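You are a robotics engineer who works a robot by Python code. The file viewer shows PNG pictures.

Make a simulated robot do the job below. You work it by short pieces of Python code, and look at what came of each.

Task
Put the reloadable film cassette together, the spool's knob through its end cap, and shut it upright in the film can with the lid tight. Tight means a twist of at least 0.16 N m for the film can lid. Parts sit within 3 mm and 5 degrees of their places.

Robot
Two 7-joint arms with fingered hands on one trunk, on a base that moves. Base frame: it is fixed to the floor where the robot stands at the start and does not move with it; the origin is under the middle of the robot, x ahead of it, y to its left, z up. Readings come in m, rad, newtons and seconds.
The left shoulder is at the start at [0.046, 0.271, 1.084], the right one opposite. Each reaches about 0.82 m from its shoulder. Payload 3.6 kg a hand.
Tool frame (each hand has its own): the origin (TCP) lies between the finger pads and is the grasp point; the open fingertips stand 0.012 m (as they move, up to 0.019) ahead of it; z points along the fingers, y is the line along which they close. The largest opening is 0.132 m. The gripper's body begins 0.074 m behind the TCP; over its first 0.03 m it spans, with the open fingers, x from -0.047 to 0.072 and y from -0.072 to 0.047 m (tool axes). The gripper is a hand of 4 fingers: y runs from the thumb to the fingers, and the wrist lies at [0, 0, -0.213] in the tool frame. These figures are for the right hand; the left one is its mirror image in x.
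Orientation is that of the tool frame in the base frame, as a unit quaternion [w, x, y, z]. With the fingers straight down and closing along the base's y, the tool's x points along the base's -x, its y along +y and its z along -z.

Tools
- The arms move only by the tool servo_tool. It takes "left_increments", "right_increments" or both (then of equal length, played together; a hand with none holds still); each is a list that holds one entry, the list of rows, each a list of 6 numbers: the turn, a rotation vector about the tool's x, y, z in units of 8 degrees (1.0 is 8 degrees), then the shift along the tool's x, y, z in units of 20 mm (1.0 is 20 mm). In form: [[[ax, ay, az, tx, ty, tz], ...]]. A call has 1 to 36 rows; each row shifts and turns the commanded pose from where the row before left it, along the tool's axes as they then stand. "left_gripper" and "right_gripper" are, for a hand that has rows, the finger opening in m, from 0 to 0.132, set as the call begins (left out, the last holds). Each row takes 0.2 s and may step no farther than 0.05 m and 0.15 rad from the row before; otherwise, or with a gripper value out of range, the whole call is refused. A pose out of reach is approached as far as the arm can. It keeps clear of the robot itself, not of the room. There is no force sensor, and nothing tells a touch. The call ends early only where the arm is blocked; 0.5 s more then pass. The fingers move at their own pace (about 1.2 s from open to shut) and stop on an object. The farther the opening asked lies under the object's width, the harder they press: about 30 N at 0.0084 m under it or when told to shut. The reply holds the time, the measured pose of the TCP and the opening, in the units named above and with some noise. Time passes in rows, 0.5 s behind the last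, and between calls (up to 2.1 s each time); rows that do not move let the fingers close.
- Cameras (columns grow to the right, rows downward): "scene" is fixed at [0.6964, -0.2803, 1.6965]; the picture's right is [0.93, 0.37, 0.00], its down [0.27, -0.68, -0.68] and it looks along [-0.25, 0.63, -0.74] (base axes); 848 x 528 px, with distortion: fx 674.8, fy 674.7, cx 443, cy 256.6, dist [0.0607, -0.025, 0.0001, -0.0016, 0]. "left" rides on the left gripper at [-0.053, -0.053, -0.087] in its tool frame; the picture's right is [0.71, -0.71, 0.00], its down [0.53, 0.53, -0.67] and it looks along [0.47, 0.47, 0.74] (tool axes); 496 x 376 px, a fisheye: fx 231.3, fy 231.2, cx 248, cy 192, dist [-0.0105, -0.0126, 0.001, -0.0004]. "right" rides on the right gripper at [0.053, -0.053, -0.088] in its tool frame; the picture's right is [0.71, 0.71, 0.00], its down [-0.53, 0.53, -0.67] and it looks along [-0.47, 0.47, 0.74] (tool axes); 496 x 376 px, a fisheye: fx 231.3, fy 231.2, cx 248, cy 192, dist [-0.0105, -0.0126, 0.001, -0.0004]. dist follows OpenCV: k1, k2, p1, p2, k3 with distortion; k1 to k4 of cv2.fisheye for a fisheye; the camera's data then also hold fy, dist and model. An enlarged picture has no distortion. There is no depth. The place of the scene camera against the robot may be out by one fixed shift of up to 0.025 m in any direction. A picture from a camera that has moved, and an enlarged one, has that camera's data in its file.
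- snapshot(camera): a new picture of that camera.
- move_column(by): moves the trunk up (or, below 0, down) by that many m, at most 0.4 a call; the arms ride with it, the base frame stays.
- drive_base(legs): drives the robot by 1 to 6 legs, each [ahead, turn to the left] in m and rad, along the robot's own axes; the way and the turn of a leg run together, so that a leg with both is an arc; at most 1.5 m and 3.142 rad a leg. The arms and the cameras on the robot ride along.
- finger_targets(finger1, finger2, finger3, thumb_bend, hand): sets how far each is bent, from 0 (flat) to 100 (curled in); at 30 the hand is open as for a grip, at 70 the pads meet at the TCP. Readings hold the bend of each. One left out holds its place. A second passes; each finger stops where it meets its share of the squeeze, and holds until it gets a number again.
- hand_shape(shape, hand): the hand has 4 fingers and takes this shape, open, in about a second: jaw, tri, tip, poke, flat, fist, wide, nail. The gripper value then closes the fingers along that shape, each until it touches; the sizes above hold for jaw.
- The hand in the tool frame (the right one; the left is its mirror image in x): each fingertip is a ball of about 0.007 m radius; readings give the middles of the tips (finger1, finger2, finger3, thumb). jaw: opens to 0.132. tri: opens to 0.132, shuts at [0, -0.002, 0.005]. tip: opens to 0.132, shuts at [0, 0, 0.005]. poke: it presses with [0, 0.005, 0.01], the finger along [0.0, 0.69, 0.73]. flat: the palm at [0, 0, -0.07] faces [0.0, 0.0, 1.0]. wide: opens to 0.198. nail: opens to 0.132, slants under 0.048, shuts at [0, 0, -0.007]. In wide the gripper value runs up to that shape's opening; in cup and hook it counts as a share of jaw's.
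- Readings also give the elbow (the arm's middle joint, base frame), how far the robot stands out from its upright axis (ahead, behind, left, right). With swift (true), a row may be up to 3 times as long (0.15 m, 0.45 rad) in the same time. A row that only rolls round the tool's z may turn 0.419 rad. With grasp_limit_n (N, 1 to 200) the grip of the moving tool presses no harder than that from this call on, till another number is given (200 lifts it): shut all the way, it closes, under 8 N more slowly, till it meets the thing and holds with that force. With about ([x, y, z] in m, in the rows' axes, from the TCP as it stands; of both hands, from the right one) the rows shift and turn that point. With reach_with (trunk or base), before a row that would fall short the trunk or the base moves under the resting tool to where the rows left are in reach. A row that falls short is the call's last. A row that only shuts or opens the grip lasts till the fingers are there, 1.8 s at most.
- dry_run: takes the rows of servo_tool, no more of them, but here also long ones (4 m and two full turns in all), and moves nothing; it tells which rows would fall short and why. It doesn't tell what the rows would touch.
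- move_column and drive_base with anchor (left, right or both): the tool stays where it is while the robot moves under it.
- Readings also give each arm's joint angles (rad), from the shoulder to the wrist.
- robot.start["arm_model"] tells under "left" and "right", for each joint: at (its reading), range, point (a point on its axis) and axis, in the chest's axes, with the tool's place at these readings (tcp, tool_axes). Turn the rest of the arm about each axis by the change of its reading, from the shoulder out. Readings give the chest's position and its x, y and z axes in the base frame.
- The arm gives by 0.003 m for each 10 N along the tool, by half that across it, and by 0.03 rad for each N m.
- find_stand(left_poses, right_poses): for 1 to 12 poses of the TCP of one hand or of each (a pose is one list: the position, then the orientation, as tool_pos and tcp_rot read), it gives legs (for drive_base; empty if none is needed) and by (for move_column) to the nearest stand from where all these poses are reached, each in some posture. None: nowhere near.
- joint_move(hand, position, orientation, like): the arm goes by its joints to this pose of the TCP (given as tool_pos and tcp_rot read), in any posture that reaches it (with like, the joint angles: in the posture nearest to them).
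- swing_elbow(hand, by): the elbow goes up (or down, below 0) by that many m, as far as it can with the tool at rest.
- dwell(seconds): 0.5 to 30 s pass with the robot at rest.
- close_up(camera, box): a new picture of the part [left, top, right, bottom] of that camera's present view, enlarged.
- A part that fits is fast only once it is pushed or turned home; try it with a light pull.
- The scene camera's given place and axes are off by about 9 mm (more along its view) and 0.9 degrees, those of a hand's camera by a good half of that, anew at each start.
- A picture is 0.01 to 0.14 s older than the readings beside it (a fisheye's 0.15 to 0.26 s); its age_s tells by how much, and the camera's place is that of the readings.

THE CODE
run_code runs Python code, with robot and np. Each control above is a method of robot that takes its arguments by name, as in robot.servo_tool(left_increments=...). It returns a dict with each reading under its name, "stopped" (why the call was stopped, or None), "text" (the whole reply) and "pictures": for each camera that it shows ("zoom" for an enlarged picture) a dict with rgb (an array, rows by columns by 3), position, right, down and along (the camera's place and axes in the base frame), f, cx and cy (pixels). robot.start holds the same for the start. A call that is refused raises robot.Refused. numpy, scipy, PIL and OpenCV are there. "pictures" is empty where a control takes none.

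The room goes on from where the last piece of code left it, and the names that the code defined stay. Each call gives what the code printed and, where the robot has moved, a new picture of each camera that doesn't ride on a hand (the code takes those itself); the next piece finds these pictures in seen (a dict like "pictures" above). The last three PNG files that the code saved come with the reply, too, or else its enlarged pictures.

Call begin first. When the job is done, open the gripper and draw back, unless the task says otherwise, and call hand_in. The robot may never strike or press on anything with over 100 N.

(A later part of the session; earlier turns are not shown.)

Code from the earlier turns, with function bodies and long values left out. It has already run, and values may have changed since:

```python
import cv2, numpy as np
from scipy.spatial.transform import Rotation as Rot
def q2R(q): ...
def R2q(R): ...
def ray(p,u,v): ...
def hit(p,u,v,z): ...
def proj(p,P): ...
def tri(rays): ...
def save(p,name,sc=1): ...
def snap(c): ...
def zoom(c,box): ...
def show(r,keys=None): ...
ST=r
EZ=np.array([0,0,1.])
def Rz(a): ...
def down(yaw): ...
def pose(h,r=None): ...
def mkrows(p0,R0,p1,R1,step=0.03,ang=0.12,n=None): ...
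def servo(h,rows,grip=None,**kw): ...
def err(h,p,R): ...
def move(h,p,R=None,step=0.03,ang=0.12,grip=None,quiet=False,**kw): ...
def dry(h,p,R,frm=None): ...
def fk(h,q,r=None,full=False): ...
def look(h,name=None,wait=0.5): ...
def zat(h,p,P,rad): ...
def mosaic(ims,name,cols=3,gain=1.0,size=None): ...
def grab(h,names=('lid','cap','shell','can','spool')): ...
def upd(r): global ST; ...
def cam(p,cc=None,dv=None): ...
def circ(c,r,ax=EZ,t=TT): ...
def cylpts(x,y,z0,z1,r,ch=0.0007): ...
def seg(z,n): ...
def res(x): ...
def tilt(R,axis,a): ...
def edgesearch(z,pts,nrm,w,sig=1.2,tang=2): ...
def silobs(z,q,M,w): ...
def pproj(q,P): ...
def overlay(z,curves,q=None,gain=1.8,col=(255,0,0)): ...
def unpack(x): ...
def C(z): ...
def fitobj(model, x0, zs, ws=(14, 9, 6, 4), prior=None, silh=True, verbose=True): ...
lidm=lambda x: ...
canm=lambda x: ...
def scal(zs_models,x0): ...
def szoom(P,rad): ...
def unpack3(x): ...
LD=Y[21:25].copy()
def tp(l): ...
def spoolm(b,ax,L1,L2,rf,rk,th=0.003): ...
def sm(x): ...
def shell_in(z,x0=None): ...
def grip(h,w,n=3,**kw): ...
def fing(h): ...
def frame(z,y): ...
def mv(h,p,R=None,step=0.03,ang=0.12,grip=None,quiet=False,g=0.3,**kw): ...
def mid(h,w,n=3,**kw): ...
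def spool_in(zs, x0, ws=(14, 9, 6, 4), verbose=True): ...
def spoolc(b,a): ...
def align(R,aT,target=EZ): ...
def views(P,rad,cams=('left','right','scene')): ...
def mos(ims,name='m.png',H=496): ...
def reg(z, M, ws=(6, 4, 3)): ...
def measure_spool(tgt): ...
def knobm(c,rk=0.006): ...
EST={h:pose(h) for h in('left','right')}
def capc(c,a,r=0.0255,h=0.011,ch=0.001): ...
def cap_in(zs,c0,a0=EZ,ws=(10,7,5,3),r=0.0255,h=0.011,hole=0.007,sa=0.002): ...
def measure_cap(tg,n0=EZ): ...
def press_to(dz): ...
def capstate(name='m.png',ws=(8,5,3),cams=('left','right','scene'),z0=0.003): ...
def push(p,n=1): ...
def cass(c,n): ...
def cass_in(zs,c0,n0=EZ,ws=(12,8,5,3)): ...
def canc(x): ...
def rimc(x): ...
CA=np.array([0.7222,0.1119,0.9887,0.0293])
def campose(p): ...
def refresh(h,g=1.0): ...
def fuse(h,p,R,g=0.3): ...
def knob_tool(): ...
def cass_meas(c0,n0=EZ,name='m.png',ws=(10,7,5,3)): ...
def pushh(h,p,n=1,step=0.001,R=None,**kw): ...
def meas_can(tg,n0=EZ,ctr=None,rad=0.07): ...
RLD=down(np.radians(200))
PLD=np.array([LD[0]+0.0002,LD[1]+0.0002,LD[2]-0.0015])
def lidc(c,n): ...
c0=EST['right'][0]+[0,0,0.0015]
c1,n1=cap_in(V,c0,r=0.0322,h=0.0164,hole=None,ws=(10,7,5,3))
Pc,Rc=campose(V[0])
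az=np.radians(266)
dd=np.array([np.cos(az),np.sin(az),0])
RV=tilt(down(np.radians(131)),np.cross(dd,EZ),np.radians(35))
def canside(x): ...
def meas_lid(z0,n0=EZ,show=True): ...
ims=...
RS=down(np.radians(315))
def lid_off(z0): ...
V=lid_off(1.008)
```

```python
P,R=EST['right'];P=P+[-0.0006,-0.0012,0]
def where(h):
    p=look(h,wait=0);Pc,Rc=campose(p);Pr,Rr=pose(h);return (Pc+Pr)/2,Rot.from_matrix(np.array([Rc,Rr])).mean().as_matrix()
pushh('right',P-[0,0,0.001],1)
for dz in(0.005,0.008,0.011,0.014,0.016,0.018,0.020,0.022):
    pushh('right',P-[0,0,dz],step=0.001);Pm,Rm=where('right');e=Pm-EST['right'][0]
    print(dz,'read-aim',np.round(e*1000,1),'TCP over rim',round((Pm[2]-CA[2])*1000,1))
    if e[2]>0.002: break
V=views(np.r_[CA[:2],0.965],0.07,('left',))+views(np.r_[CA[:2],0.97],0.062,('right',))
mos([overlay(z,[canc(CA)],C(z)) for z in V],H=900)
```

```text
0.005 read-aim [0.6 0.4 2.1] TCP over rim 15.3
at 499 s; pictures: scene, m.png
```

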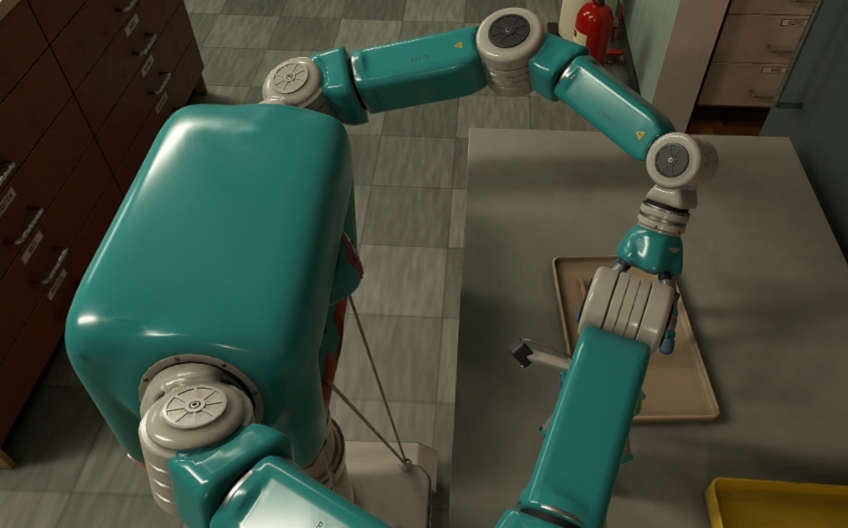

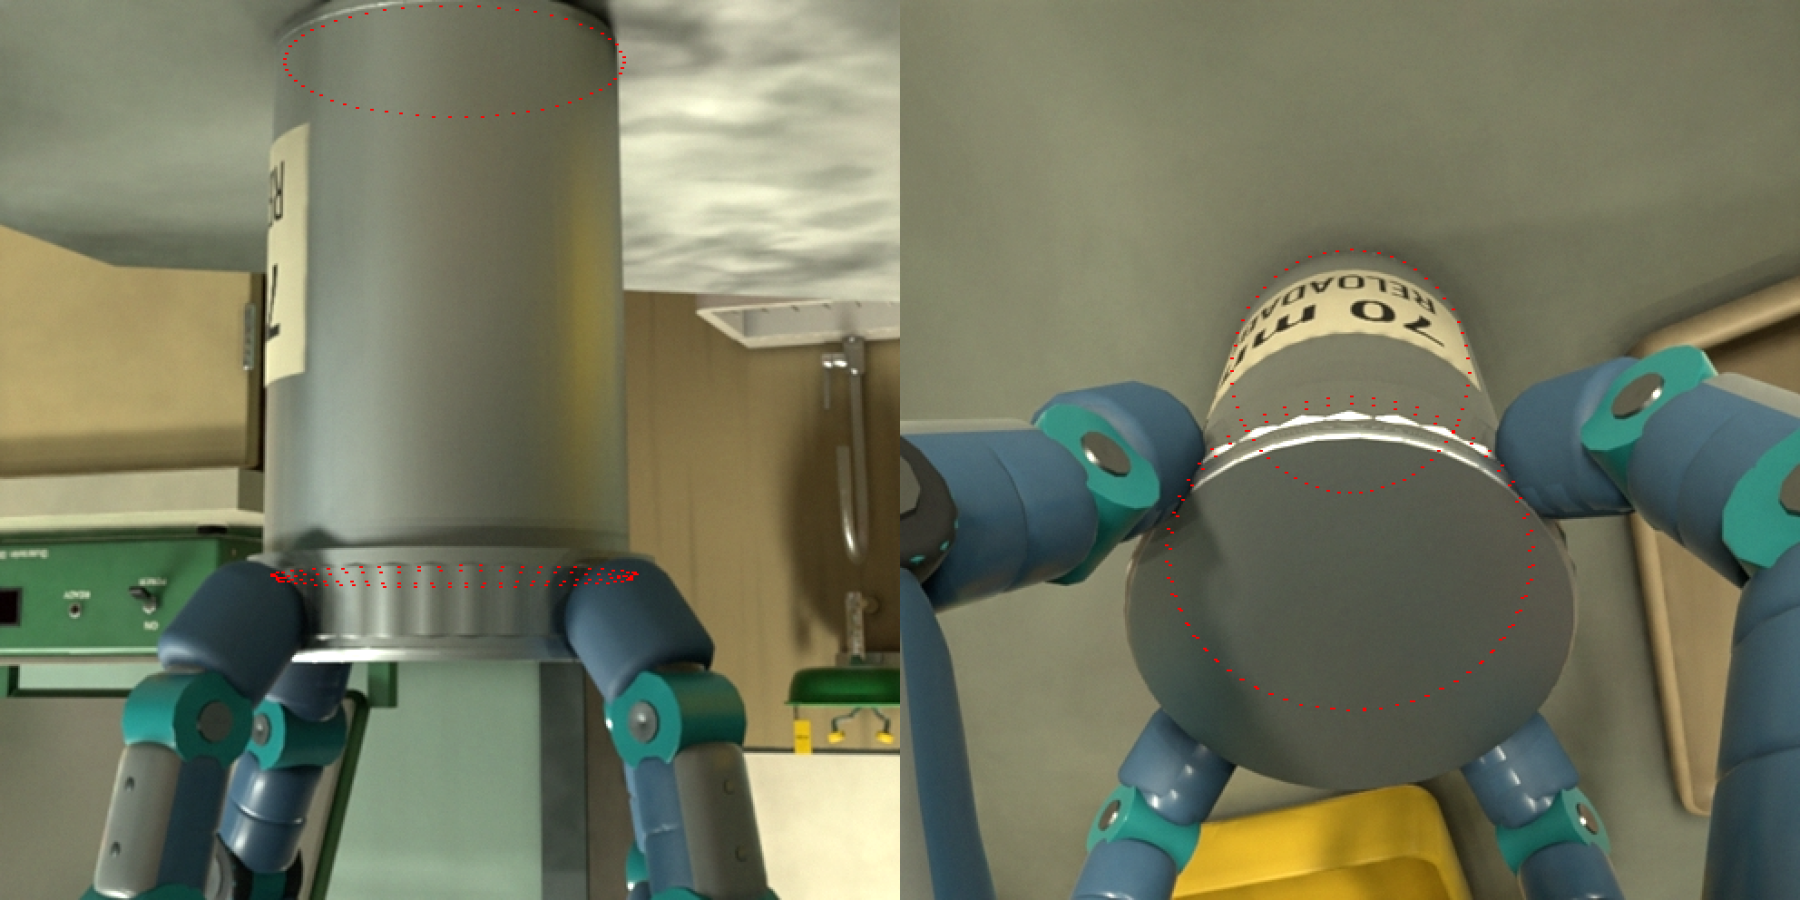

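```python
P,R=EST['right'];P=P+[-0.0005,0,0]
for dz in(0.0,0.002,0.004,0.006,0.008,0.010,0.012,0.014):
    pushh('right',P-[0,0,dz],step=0.001);Pm,Rm=where('right');e=Pm-EST['right'][0]
    print(dz,'read-aim',np.round(e*1000,1),'TCP over rim',round((Pm[2]-CA[2])*1000,1))
    if e[2]>0.0035: break
V=views(np.r_[CA[:2],0.965],0.07,('left',))+views(np.r_[CA[:2],0.97],0.062,('right',))
mos([overlay(z,[canc(CA)],C(z)) for z in V],H=900)
```

```text
0.0 read-aim [0.2 0.3 1.5] TCP over rim 14.7
0.002 read-aim [-0.1  1.2  0.8] TCP over rim 11.9
0.004 read-aim [-0.2  0.3  1. ] TCP over rim 10.2
0.006 read-aim [-0.8 -0.3  0.7] TCP over rim 7.9
0.008 read-aim [-0.3 -1.   1. ] TCP over rim 6.1
0.01 read-aim [-0.3 -1.   2.7] TCP over rim 5.8
0.012 read-aim [-0.7  0.5  3.7] TCP over rim 4.9
at 508 s; pictures: scene, m.png
```

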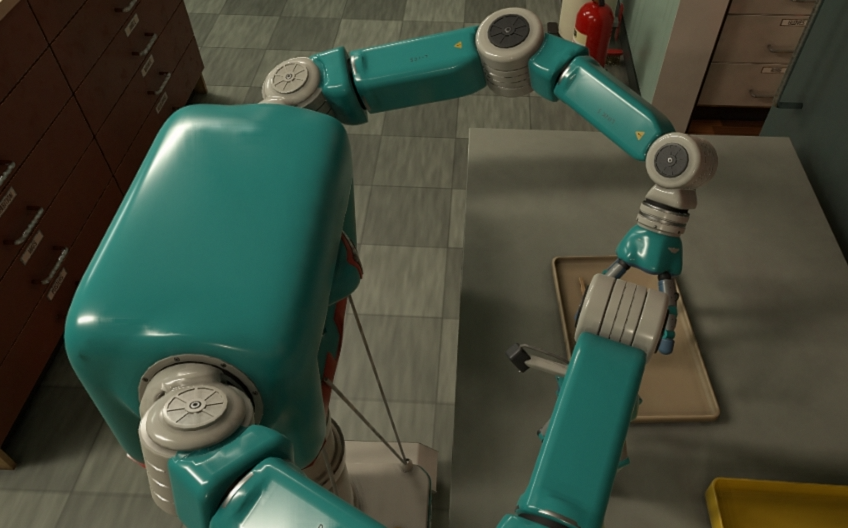

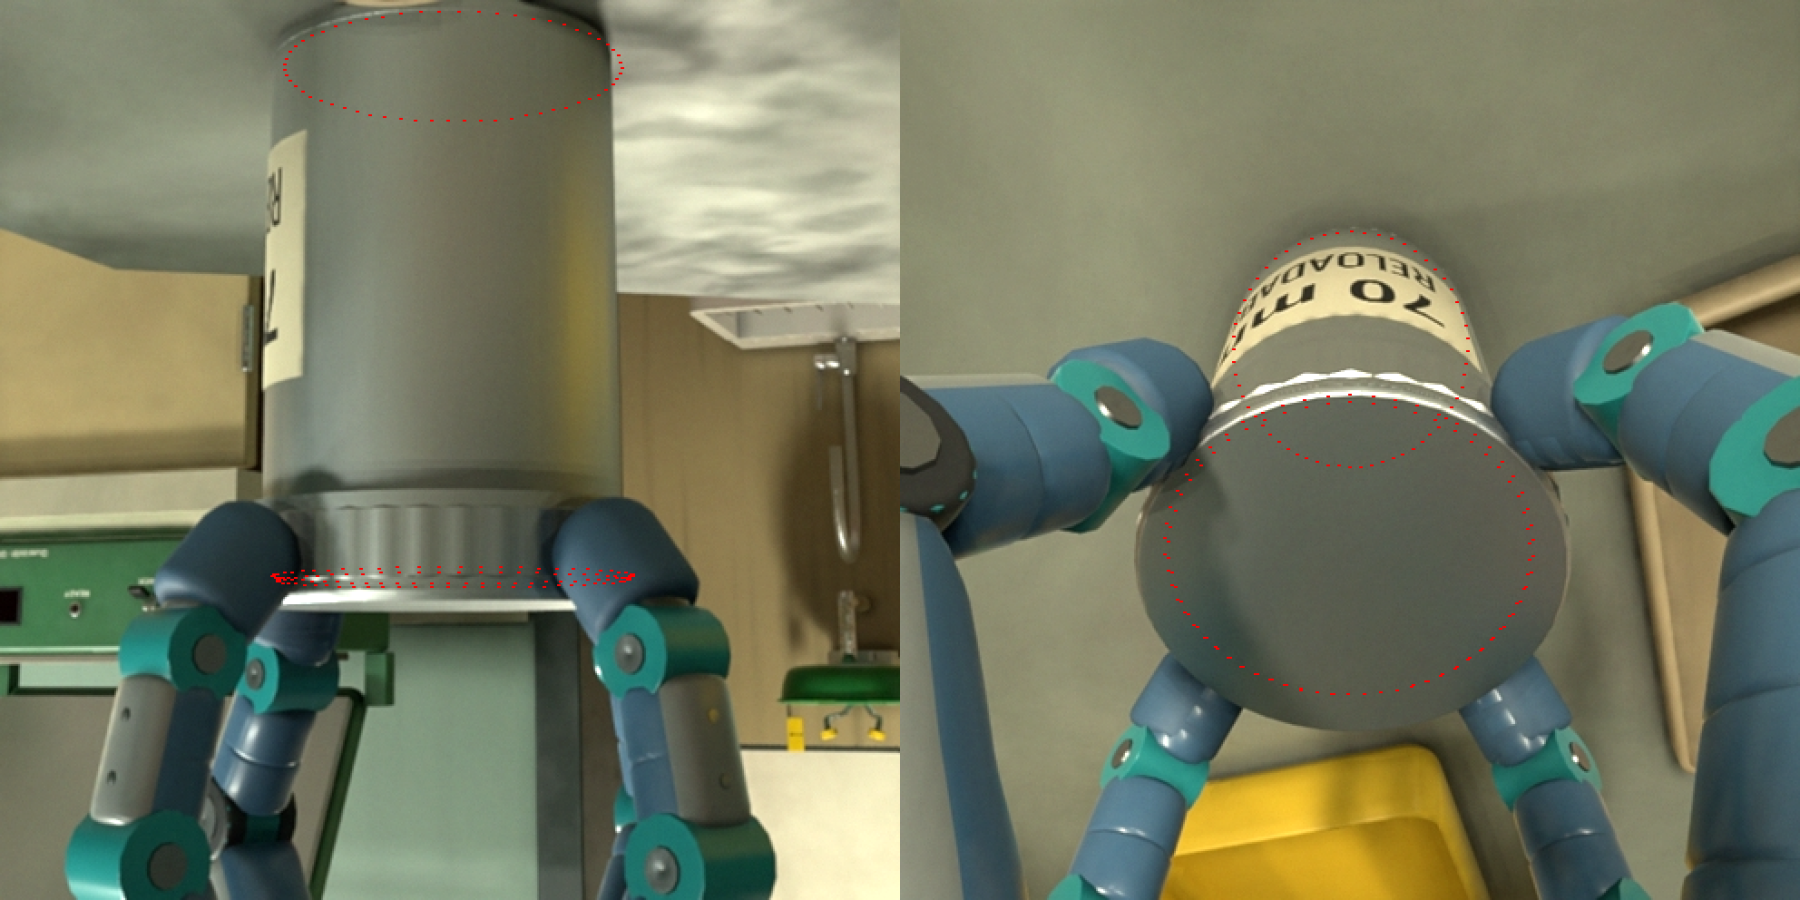

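```python
def yaw_of(R): return np.degrees(np.arctan2(-R[1,0],-R[0,0]))
def turn(deg,dz=0.0,n=None,hold=1,**kw):
    n=n or max(1,int(np.ceil(abs(deg)/7.5)))
    P,R=EST['right']
    r=servo('right',[[0,0,deg/n/8,0,0,dz/n/0.02]]*n+[[0]*6]*hold,**kw)
    EST['right']=(P+R[:,2]*dz,R@Rot.from_rotvec([0,0,np.radians(deg)]).as_matrix());return r
BOX=None
def canview():
    global BOX
    if BOX is None:
        p=C(look('left',wait=0));uv=proj(p,np.r_[CA[:2],0.955])[0];k=p['f']*0.062/np.linalg.norm(p['position']-CA[:3])
        BOX=np.round([uv[0]-k,uv[1]-k,uv[0]+k,uv[1]+k])
    z=zoom('left',BOX);z['hand']='left';return z
LOG=[];TOT=0
def rec(tag=''):
    Pm,Rm=where('right');P,R=EST['right'];z=canview();LOG.append(z)
    print(tag,'turned',TOT,'read-aim',np.round((Pm-P)*1000,1),'rot',np.round(np.degrees(Rot.from_matrix(R.T@Rm).as_rotvec()),2),'TCP over rim',round((Pm[2]-CA[2])*1000,1),'w',ST['right_grip_width'],'j7',ST['right_joint angles'][6])
grip('right',0.04,2,grasp_limit_n=10);rec()
for i in range(5):
    r=turn(30,0.0003);TOT+=30;rec()
    if r['stopped']: break
mosaic(LOG,'m.png',gain=1.8)
```

```text
turned 0 read-aim [-0.8  0.5  3.8] rot [-0.14 -0.08 -0.13] TCP over rim 5.0 w 0.0596 j7 -2.393
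 turned 30 read-aim [-0.3  0.1  3.4] rot [-0.18  0.04 -0.15] TCP over rim 4.3 w 0.0595 j7 -1.873
 turned 60 read-aim [-0.5  0.9  4. ] rot [-0.3   0.11 -0.31] TCP over rim 4.6 w 0.0596 j7 -1.354
 turned 90 read-aim [-0.3  1.7  3.2] rot [-0.07  0.31 -0.13] TCP over rim 3.4 w 0.0596 j7 -0.833
 turned 120 read-aim [-0.1  0.8  3.6] rot [ 0.15  0.25 -0.14] TCP over rim 3.6 w 0.06 j7 -0.318
 turned 150 read-aim [0.3 0.7 4.3] rot [ 0.17  0.08 -0.11] TCP over rim 4.0 w 0.06 j7 0.199
at 516 s; pictures: scene, m.png
```

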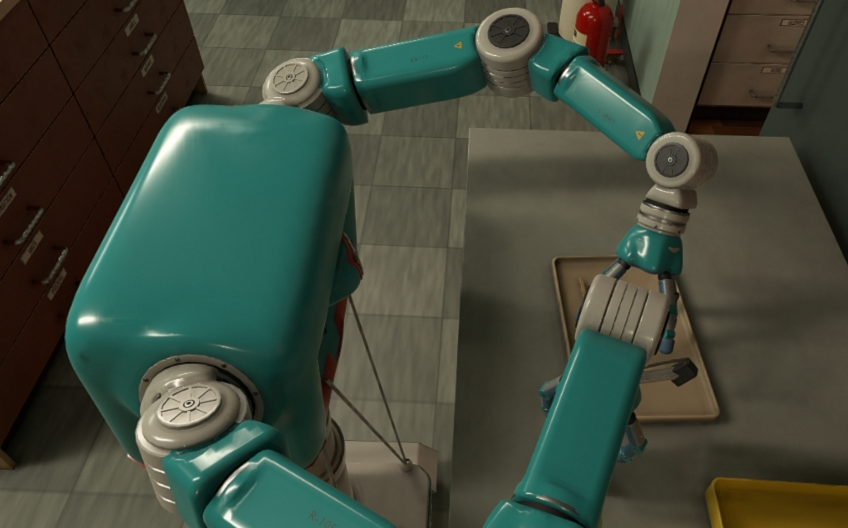

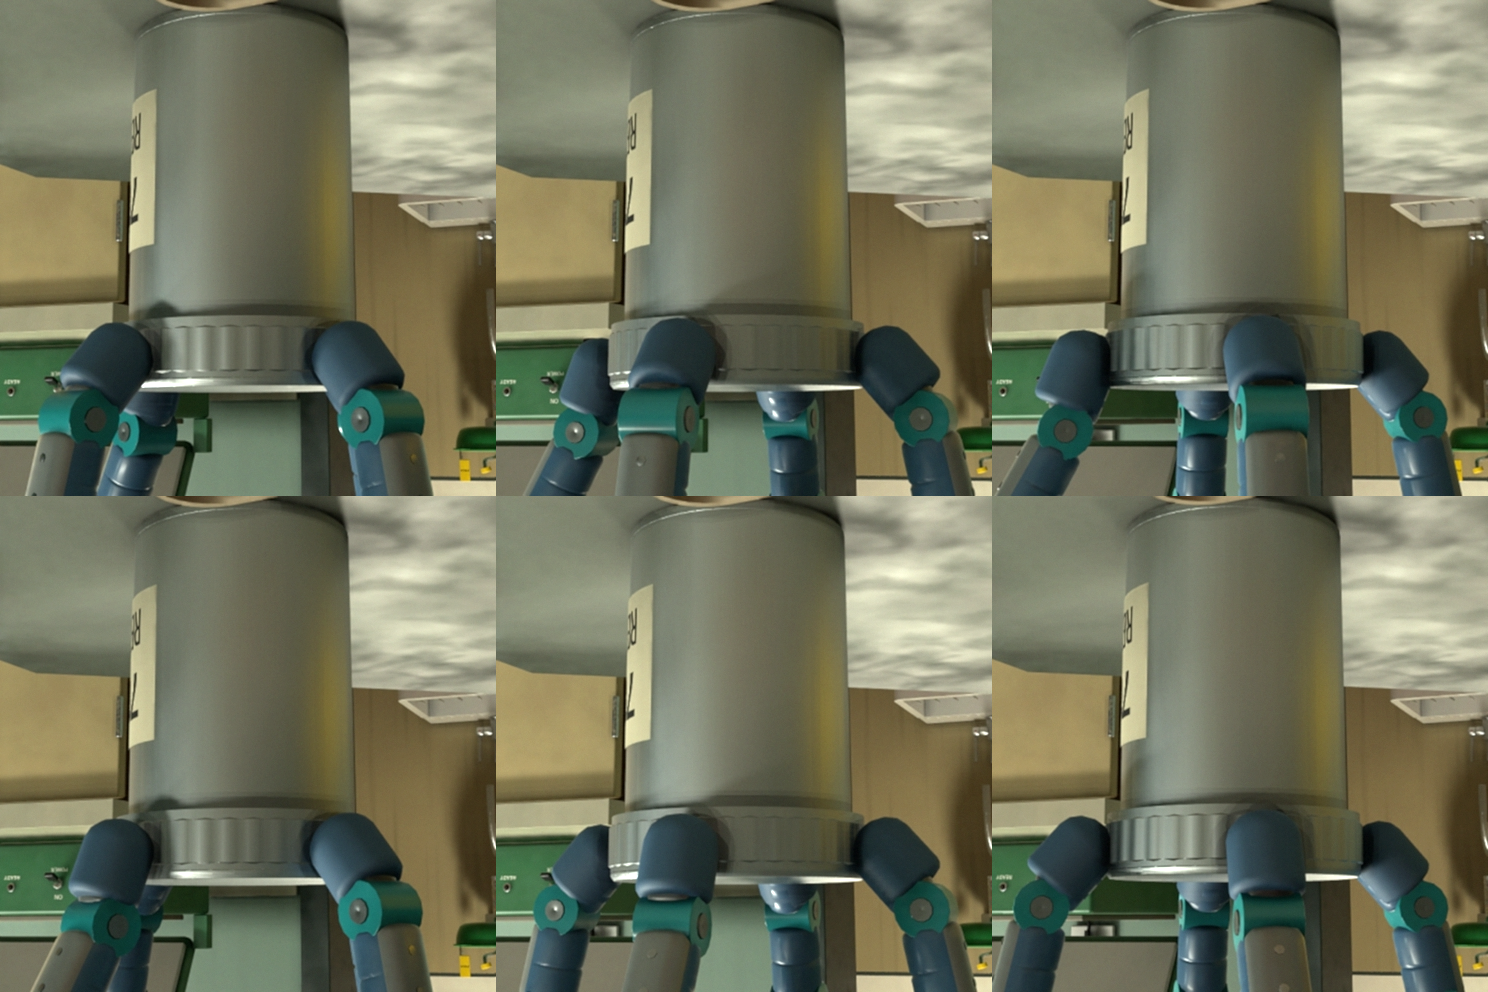

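```python
def label_edge(z):
    im=cv2.GaussianBlur(np.asarray(z['rgb']).astype(np.float32),(0,0),1.0)[130:220]
    f=(im[...,0]-im[...,2]+im.mean(2)*0.5).mean(0)[138:345];g=f[:-4]-f[4:];k=g.argmax()
    a,b,c=g[k-1:k+2] if 0<k<len(g)-1 else (0,1,0)
    return 140+k+0.5*(a-c)/(a-2*b+c)
def lid_edge(z):
    im=cv2.GaussianBlur(np.asarray(z['rgb']).astype(np.float32),(0,0),0.8).mean(2)[285:325,150:335]
    g=im[2:]-im[:-2];return 286+np.median(g.argmax(0))
print([round(float(label_edge(z)),1) for z in LOG],[lid_edge(z) for z in LOG])
e0=label_edge(LOG[0]);n0=len(LOG)
for i in range(8):
    r=turn(19,0.0002);TOT+=19;rec();le=label_edge(LOG[-1]);print('   label',round(le-e0,1),'lid edge',lid_edge(LOG[-1]))
    if r['stopped'] or abs(le-e0)>4: break
mosaic(LOG[-6:],'m.png',gain=1.8)
```

```text
[154.5, 154.3, 154.8, 154.7, 154.9, 154.5] [np.float64(315.0), np.float64(315.0), np.float64(314.0), np.float64(312.0), np.float64(311.0), np.float64(308.0)]
 turned 169 read-aim [1.1 0.5 4. ] rot [ 0.22  0.21 -0.1 ] TCP over rim 3.5 w 0.0596 j7 0.522
   label 1.6 lid edge 307.0
 turned 188 read-aim [1.1 0.5 3.7] rot [ 0.44 -0.01 -0.04] TCP over rim 3.0 w 0.0595 j7 0.855
   label 0.8 lid edge 307.0
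 turned 207 read-aim [1.3 0.3 4.2] rot [ 0.34 -0.24 -0.04] TCP over rim 3.2 w 0.0595 j7 1.18
   label 0.2 lid edge 307.0
 turned 226 read-aim [ 1.  -0.3  3.6] rot [ 0.07 -0.18 -0.06] TCP over rim 2.4 w 0.0595 j7 1.497
   label 0.5 lid edge 305.0
 turned 245 read-aim [ 0.4 -0.9  4.1] rot [ 0.21 -0.18 -0.28] TCP over rim 2.8 w 0.06 j7 1.824
   label -0.1 lid edge 308.0
 turned 264 read-aim [ 0.7 -1.   3.8] rot [ 0.31 -0.38 -0.05] TCP over rim 2.2 w 0.0599 j7 2.155
   label 0.7 lid edge 306.0
 turned 283 read-aim [ 0.7 -0.8  3.5] rot [ 0.21 -0.23 -0.05] TCP over rim 1.8 w 0.0605 j7 2.48
   label 0.6 lid edge 305.0
 turned 302 read-aim [ 0.8 -1.1  3.3] rot [ 0.03 -0.1  -0.18] TCP over rim 1.4 w 0.0605 j7 2.803
   label 1.3 lid edge 305.0
at 527 s; pictures: scene, m.png
```

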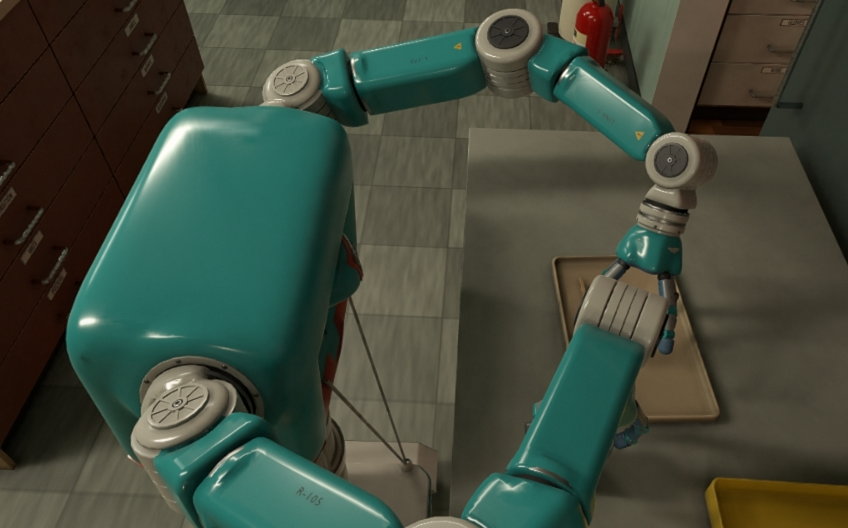

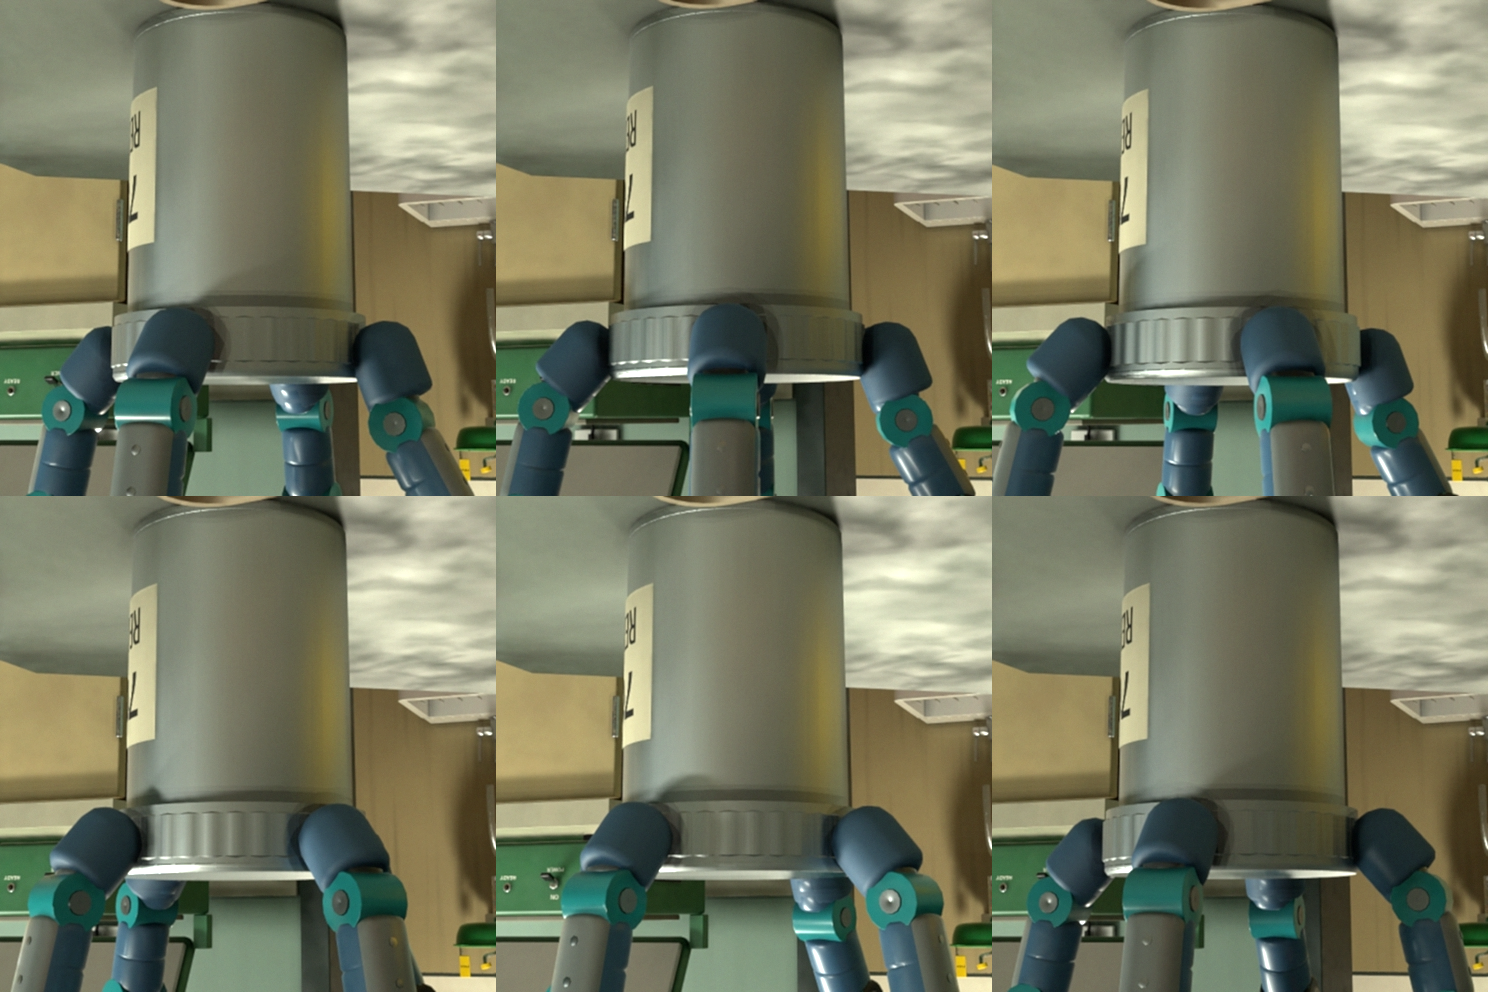

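```python
P,R=EST['right'];pushh('right',P+[0,0,0.003],0)
grip('right',0.076,3);refresh('right',0.5)
za=canview()
P,R=EST['right'];ycur=yaw_of(R);print(ycur)
ctr=np.r_[CA[:2],CA[2]+0.003]
mv('right',ctr+[0,0,0.022],down(np.radians(ycur)),step=0.006)
zb=canview();zs_=views(np.r_[CA[:2],0.985],0.04,('left',))[0]
r=turn(-250,0,n=14);refresh('right',0.5);print(ST['right_joint angles'],yaw_of(EST['right'][1]))
V=views(np.r_[CA[:2],0.975],0.062,('right',))
l=fitobj(lambda x:[(circ([x[0],x[1],CA[2]+0.003],0.0318),'ring')],CA[:2],V,ws=(8,6,4));print(l-CA[:2])
mos([overlay(zb,[],None,1.8),overlay(zs_,[],None,1.8),overlay(V[0],[circ(np.r_[l,CA[2]+0.003],0.0318),canc(CA)],C(V[0]))],H=660);print(lid_edge(za),lid_edge(zb),label_edge(zb)-e0)
```

```text
13.135079416608967
right [0.7216 0.1125 1.0132] read-aim mm [-0.6  0.6 -0.5] deg [-0.  -0.   0.1] w 0.0753
[1.602, 1.002, -1.042, 1.82, -1.337, 1.794, -1.492] -96.81603352897366
[0.7216 0.1117] res 0.886234797731162 58
[-0.0006 -0.0002]
302.0 304.0 -0.9489546716213226
at 535 s; pictures: scene, m.png
```

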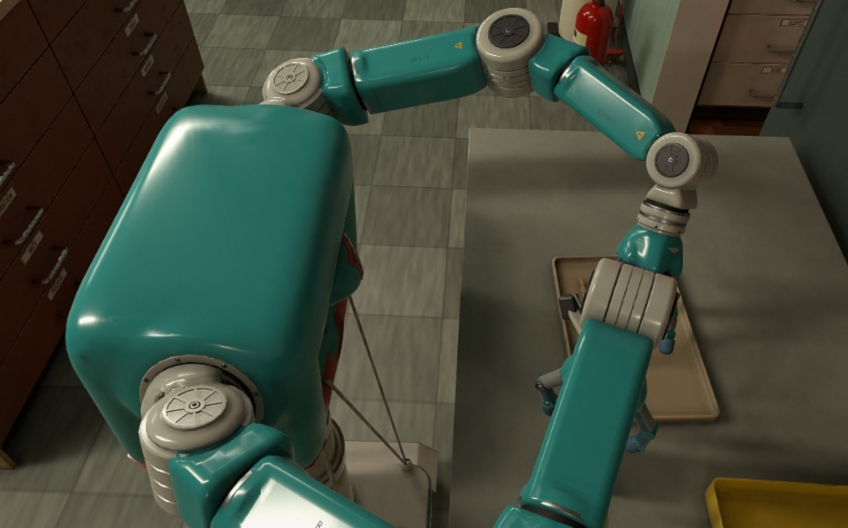

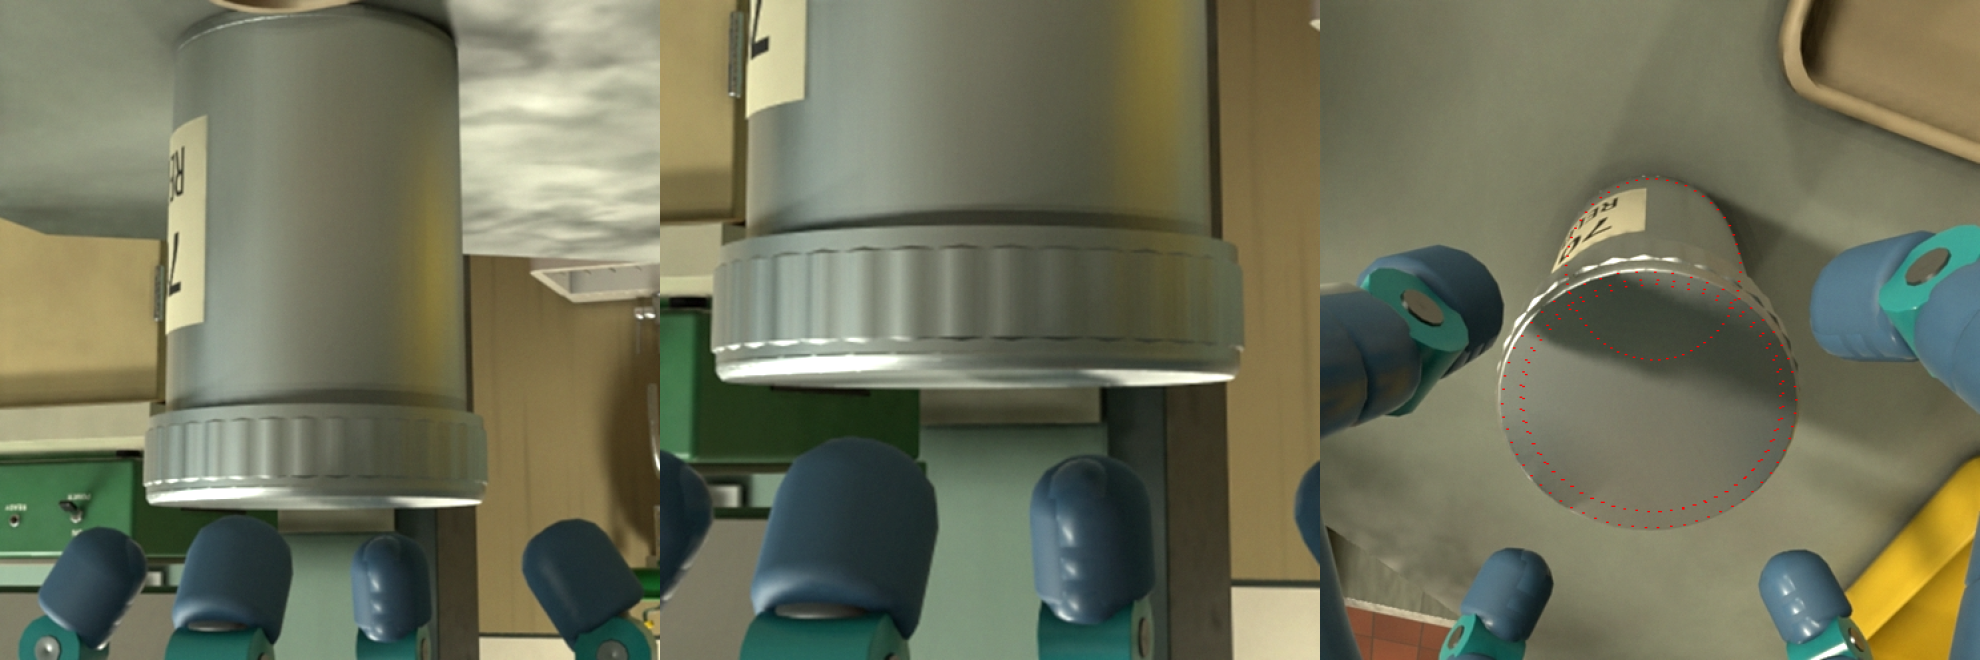

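```python
RS=down(np.radians(263))
ctr=np.array([CA[0]-0.0004,CA[1]-0.0001,CA[2]+0.001])
mv('right',ctr,RS,step=0.005,g=0.1)
grip('right',0.04,4,grasp_limit_n=16);fing('right')
P,R=EST['right'];pushh('right',P-[0,0,0.0055],1)
def knurl():
    z=zoom('right',[205,112,291,162]);return z
KN_=[knurl()];rec();e1=label_edge(LOG[-1]);n0=len(LOG)-1
for i in range(8):
    r=turn(10,0.0001);TOT+=10;rec();KN_.append(knurl());le=label_edge(LOG[-1]);print('   label',round(le-e1,1),'lid edge',lid_edge(LOG[-1]))
    if r['stopped'] or abs(le-e1)>5: break
mosaic([k['rgb'][100:400] for k in KN_],'m2.png',gain=1.6,cols=3);mosaic([LOG[n0]]+LOG[-2:],'m.png',gain=1.8)
```

```text
right [0.7218 0.11   0.9891] read-aim mm [-0.  -1.8 -0.6] deg [-0.  -0.2  0.1] w 0.0753
right jaw w 0.0593 [52.0, 52.0, 52.0, 52.0] [[0.036, -0.0003, 0.0054], [0.0004, 0.036, 0.0056], [-0.0358, -0.0002, 0.0049], [0.0002, -0.0355, 0.0058]]
 turned 302 read-aim [0.4 1.  3.6] rot [-0.23  0.16 -0.09] TCP over rim -1.0 w 0.0595 j7 -1.487
 turned 312 read-aim [0.7 1.1 3.4] rot [-0.2   0.34  0.05] TCP over rim -1.3 w 0.0595 j7 -1.312
   label 1.2 lid edge 305.0
 turned 322 read-aim [1.2 1.8 4. ] rot [-0.01  0.2  -0.07] TCP over rim -0.7 w 0.0597 j7 -1.141
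   label 0.7 lid edge 303.0
 turned 332 read-aim [0.5 1.1 3.2] rot [ 0.    0.34 -0.33] TCP over rim -1.7 w 0.0597 j7 -0.97
   label -0.1 lid edge 303.0
 turned 342 read-aim [0.6 1.3 4.2] rot [-0.07  0.45 -0.08] TCP over rim -0.8 w 0.0597 j7 -0.794
   label 0.3 lid edge 301.0
 turned 352 read-aim [0.8 0.1 3.7] rot [ 0.03  0.24 -0.2 ] TCP over rim -1.4 w 0.0597 j7 -0.623
   label 1.1 lid edge 302.0
 turned 362 read-aim [1.4 0.5 4.9] rot [-0.    0.16 -0.04] TCP over rim -0.2 w 0.0597 j7 -0.447
   label 1.4 lid edge 302.0
 turned 372 read-aim [1.3 0.3 3.9] rot [ 0.07  0.02 -0.06] TCP over rim -1.4 w 0.0597 j7 -0.278
   label 1.8 lid edge 303.0
 turned 382 read-aim [1.6 0.2 4.8] rot [ 0.1   0.06 -0.24] TCP over rim -0.6 w 0.0597 j7 -0.11
   label 2.0 lid edge 301.0
at 545 s; pictures: scene, m2.png, m.png
```

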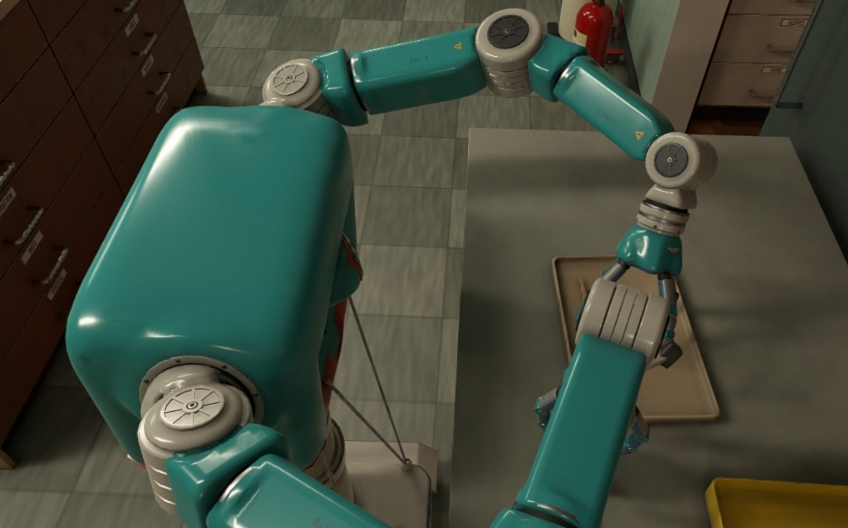

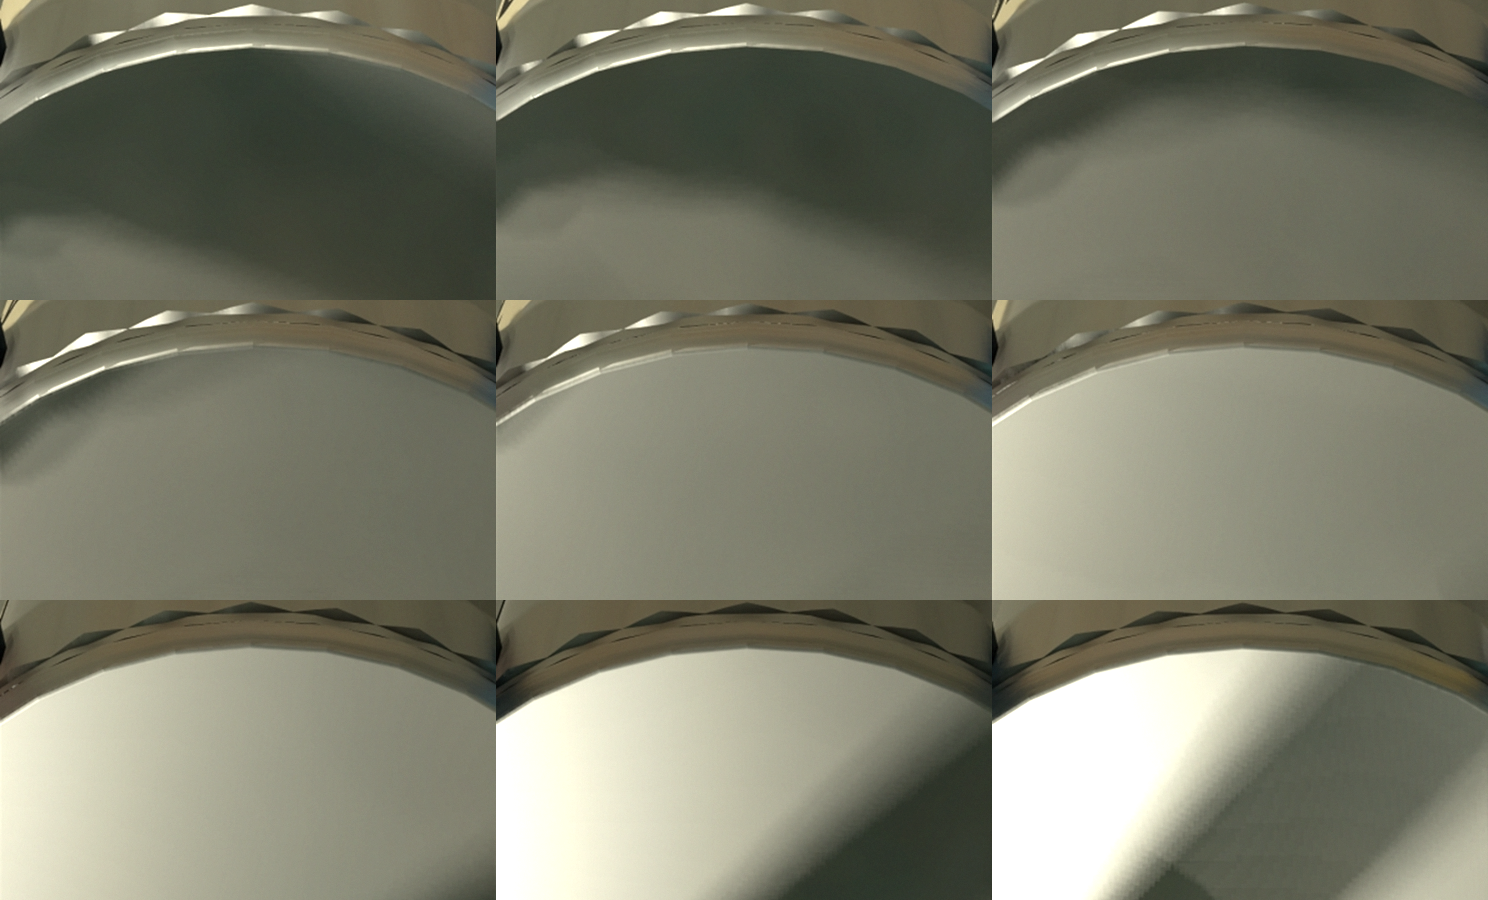

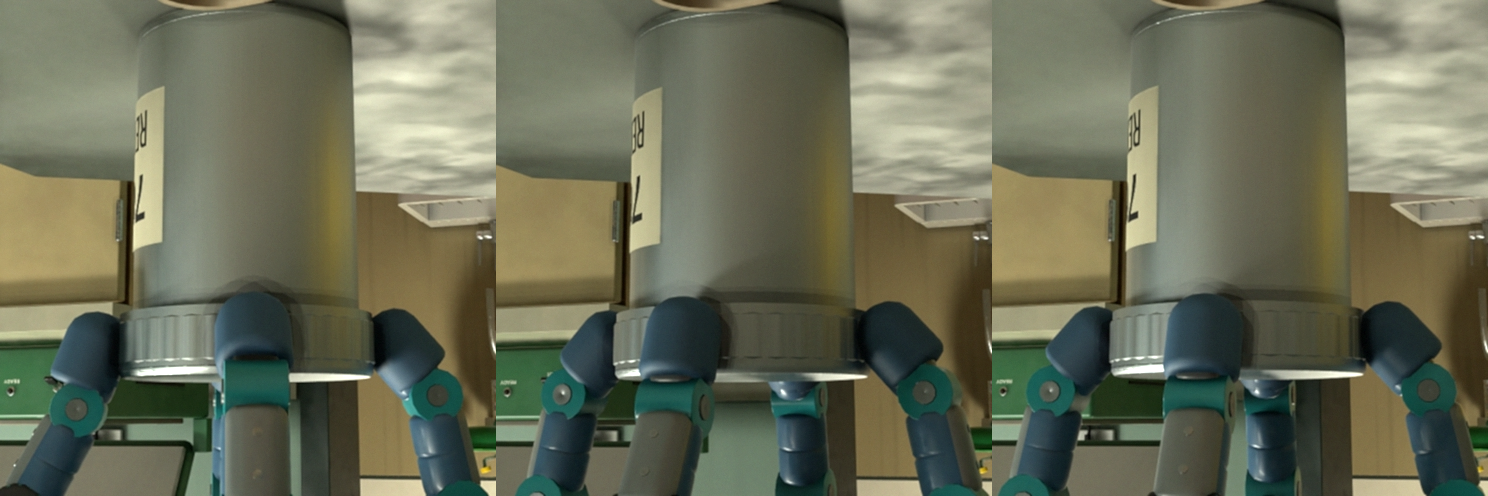

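```python
KN_=[knurl()];e1=label_edge(LOG[-1]);n0=len(LOG)-1
for i in range(11):
    r=turn(13,0.0001);TOT+=13;rec();KN_.append(knurl());le=label_edge(LOG[-1]);print('   label',round(le-e1,1),'lid edge',lid_edge(LOG[-1]))
    if r['stopped'] or abs(le-e1)>6: break
mosaic([k['rgb'][80:230] for k in KN_],'m2.png',gain=1.6,cols=3);mosaic([LOG[n0]]+LOG[-2:],'m.png',gain=1.8)
```

```text
turned 395 read-aim [1.2 0.  4.5] rot [ 0.22  0.07 -0.15] TCP over rim -1.0 w 0.0597 j7 0.117
   label 0.3 lid edge 301.0
 turned 408 read-aim [1.2 0.5 3.6] rot [0.34 0.21 0.03] TCP over rim -2.0 w 0.0597 j7 0.347
   label 0.1 lid edge 300.0
 turned 421 read-aim [ 1.5 -0.   3.5] rot [ 0.07 -0.03  0.11] TCP over rim -2.1 w 0.0598 j7 0.572
   label 0.4 lid edge 299.0
 turned 434 read-aim [1.6 0.5 3.7] rot [0.29 0.06 0.01] TCP over rim -2.1 w 0.0598 j7 0.794
   label 0.6 lid edge 299.0
 turned 447 read-aim [0.7 0.2 3.7] rot [0.18 0.1  0.08] TCP over rim -2.2 w 0.0598 j7 1.023
   label -0.7 lid edge 298.0
 turned 460 read-aim [1.  0.9 3.6] rot [ 0.01 -0.18  0.16] TCP over rim -2.4 w 0.0598 j7 1.244
   label 0.0 lid edge 298.0
 turned 473 read-aim [0.4 1.  3.4] rot [ 0.09 -0.41  0.11] TCP over rim -2.7 w 0.0599 j7 1.468
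   label 0.6 lid edge 299.0
 turned 486 read-aim [1.  0.1 3.4] rot [ 0.   -0.21 -0.11] TCP over rim -2.7 w 0.0599 j7 1.689
   label 0.7 lid edge 297.0
 turned 499 read-aim [ 0.6 -0.5  3.5] rot [ 0.11 -0.41 -0.06] TCP over rim -2.8 w 0.0599 j7 1.916
   label 1.1 lid edge 296.0
 turned 512 read-aim [0.2 0.3 3.3] rot [ 0.15 -0.17 -0.  ] TCP over rim -3.1 w 0.0599 j7 2.138
   label 0.9 lid edge 294.0
 turned 525 read-aim [-0.2  0.4  2.9] rot [-0.15 -0.5  -0.18] TCP over rim -3.6 w 0.06 j7 2.36
   label 0.5 lid edge 296.0
at 557 s; pictures: scene, m2.png, m.png
```

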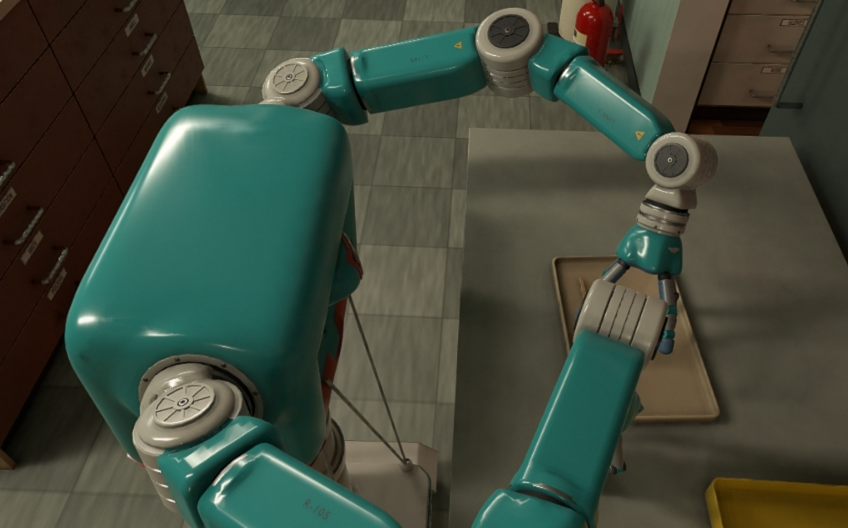

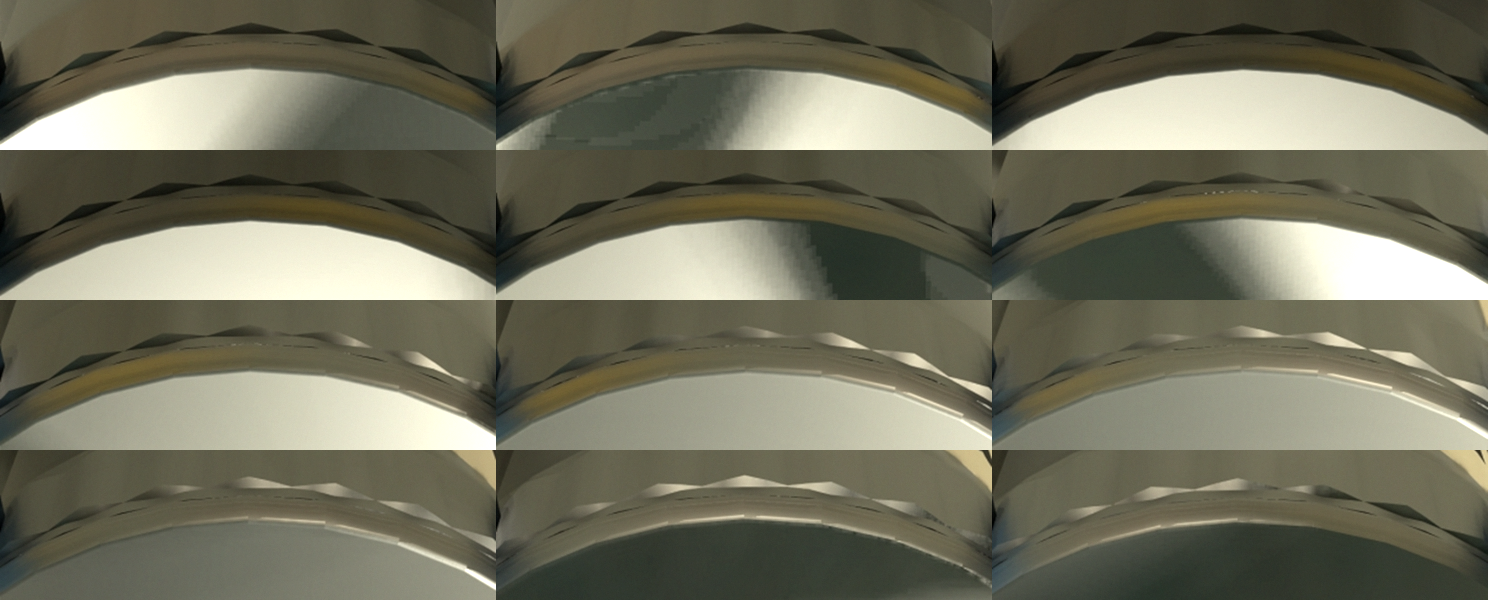

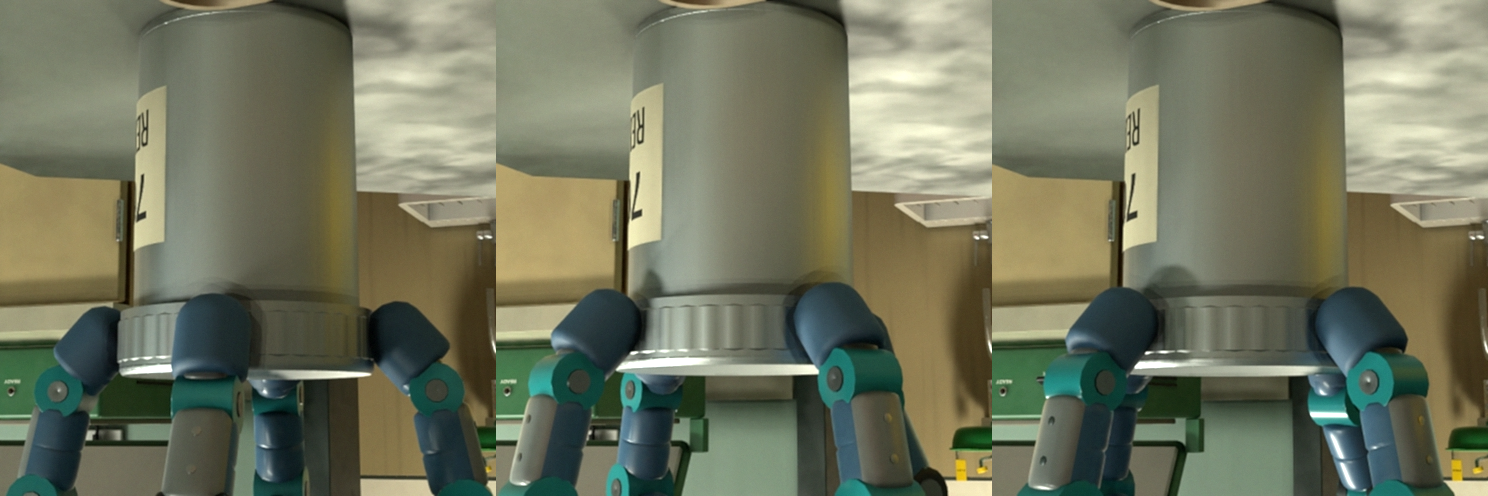

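```python
KN_=[knurl()];e1=label_edge(LOG[-1]);n0=len(LOG)-1
for i in range(5):
    r=turn(6,0.0002);TOT+=6;rec();KN_.append(knurl());le=label_edge(LOG[-1]);print('   label',round(le-e1,1),'lid edge',lid_edge(LOG[-1]))
    if r['stopped'] or abs(le-e1)>10: break
mosaic([k['rgb'][80:230] for k in KN_],'m2.png',gain=1.6,cols=3);mosaic([LOG[n0]]+LOG[-2:],'m.png',gain=1.8)
```

```text
turned 531 read-aim [-0.  -0.2  3.1] rot [ 0.21 -0.13 -0.14] TCP over rim -3.6 w 0.06 j7 2.463
   label 4.0 lid edge 295.0
 turned 537 read-aim [ 0.8 -0.4  3.9] rot [-0.09 -0.32 -0.31] TCP over rim -2.9 w 0.06 j7 2.56
   label 14.3 lid edge 295.0
at 559 s; pictures: scene, m2.png, m.png
```

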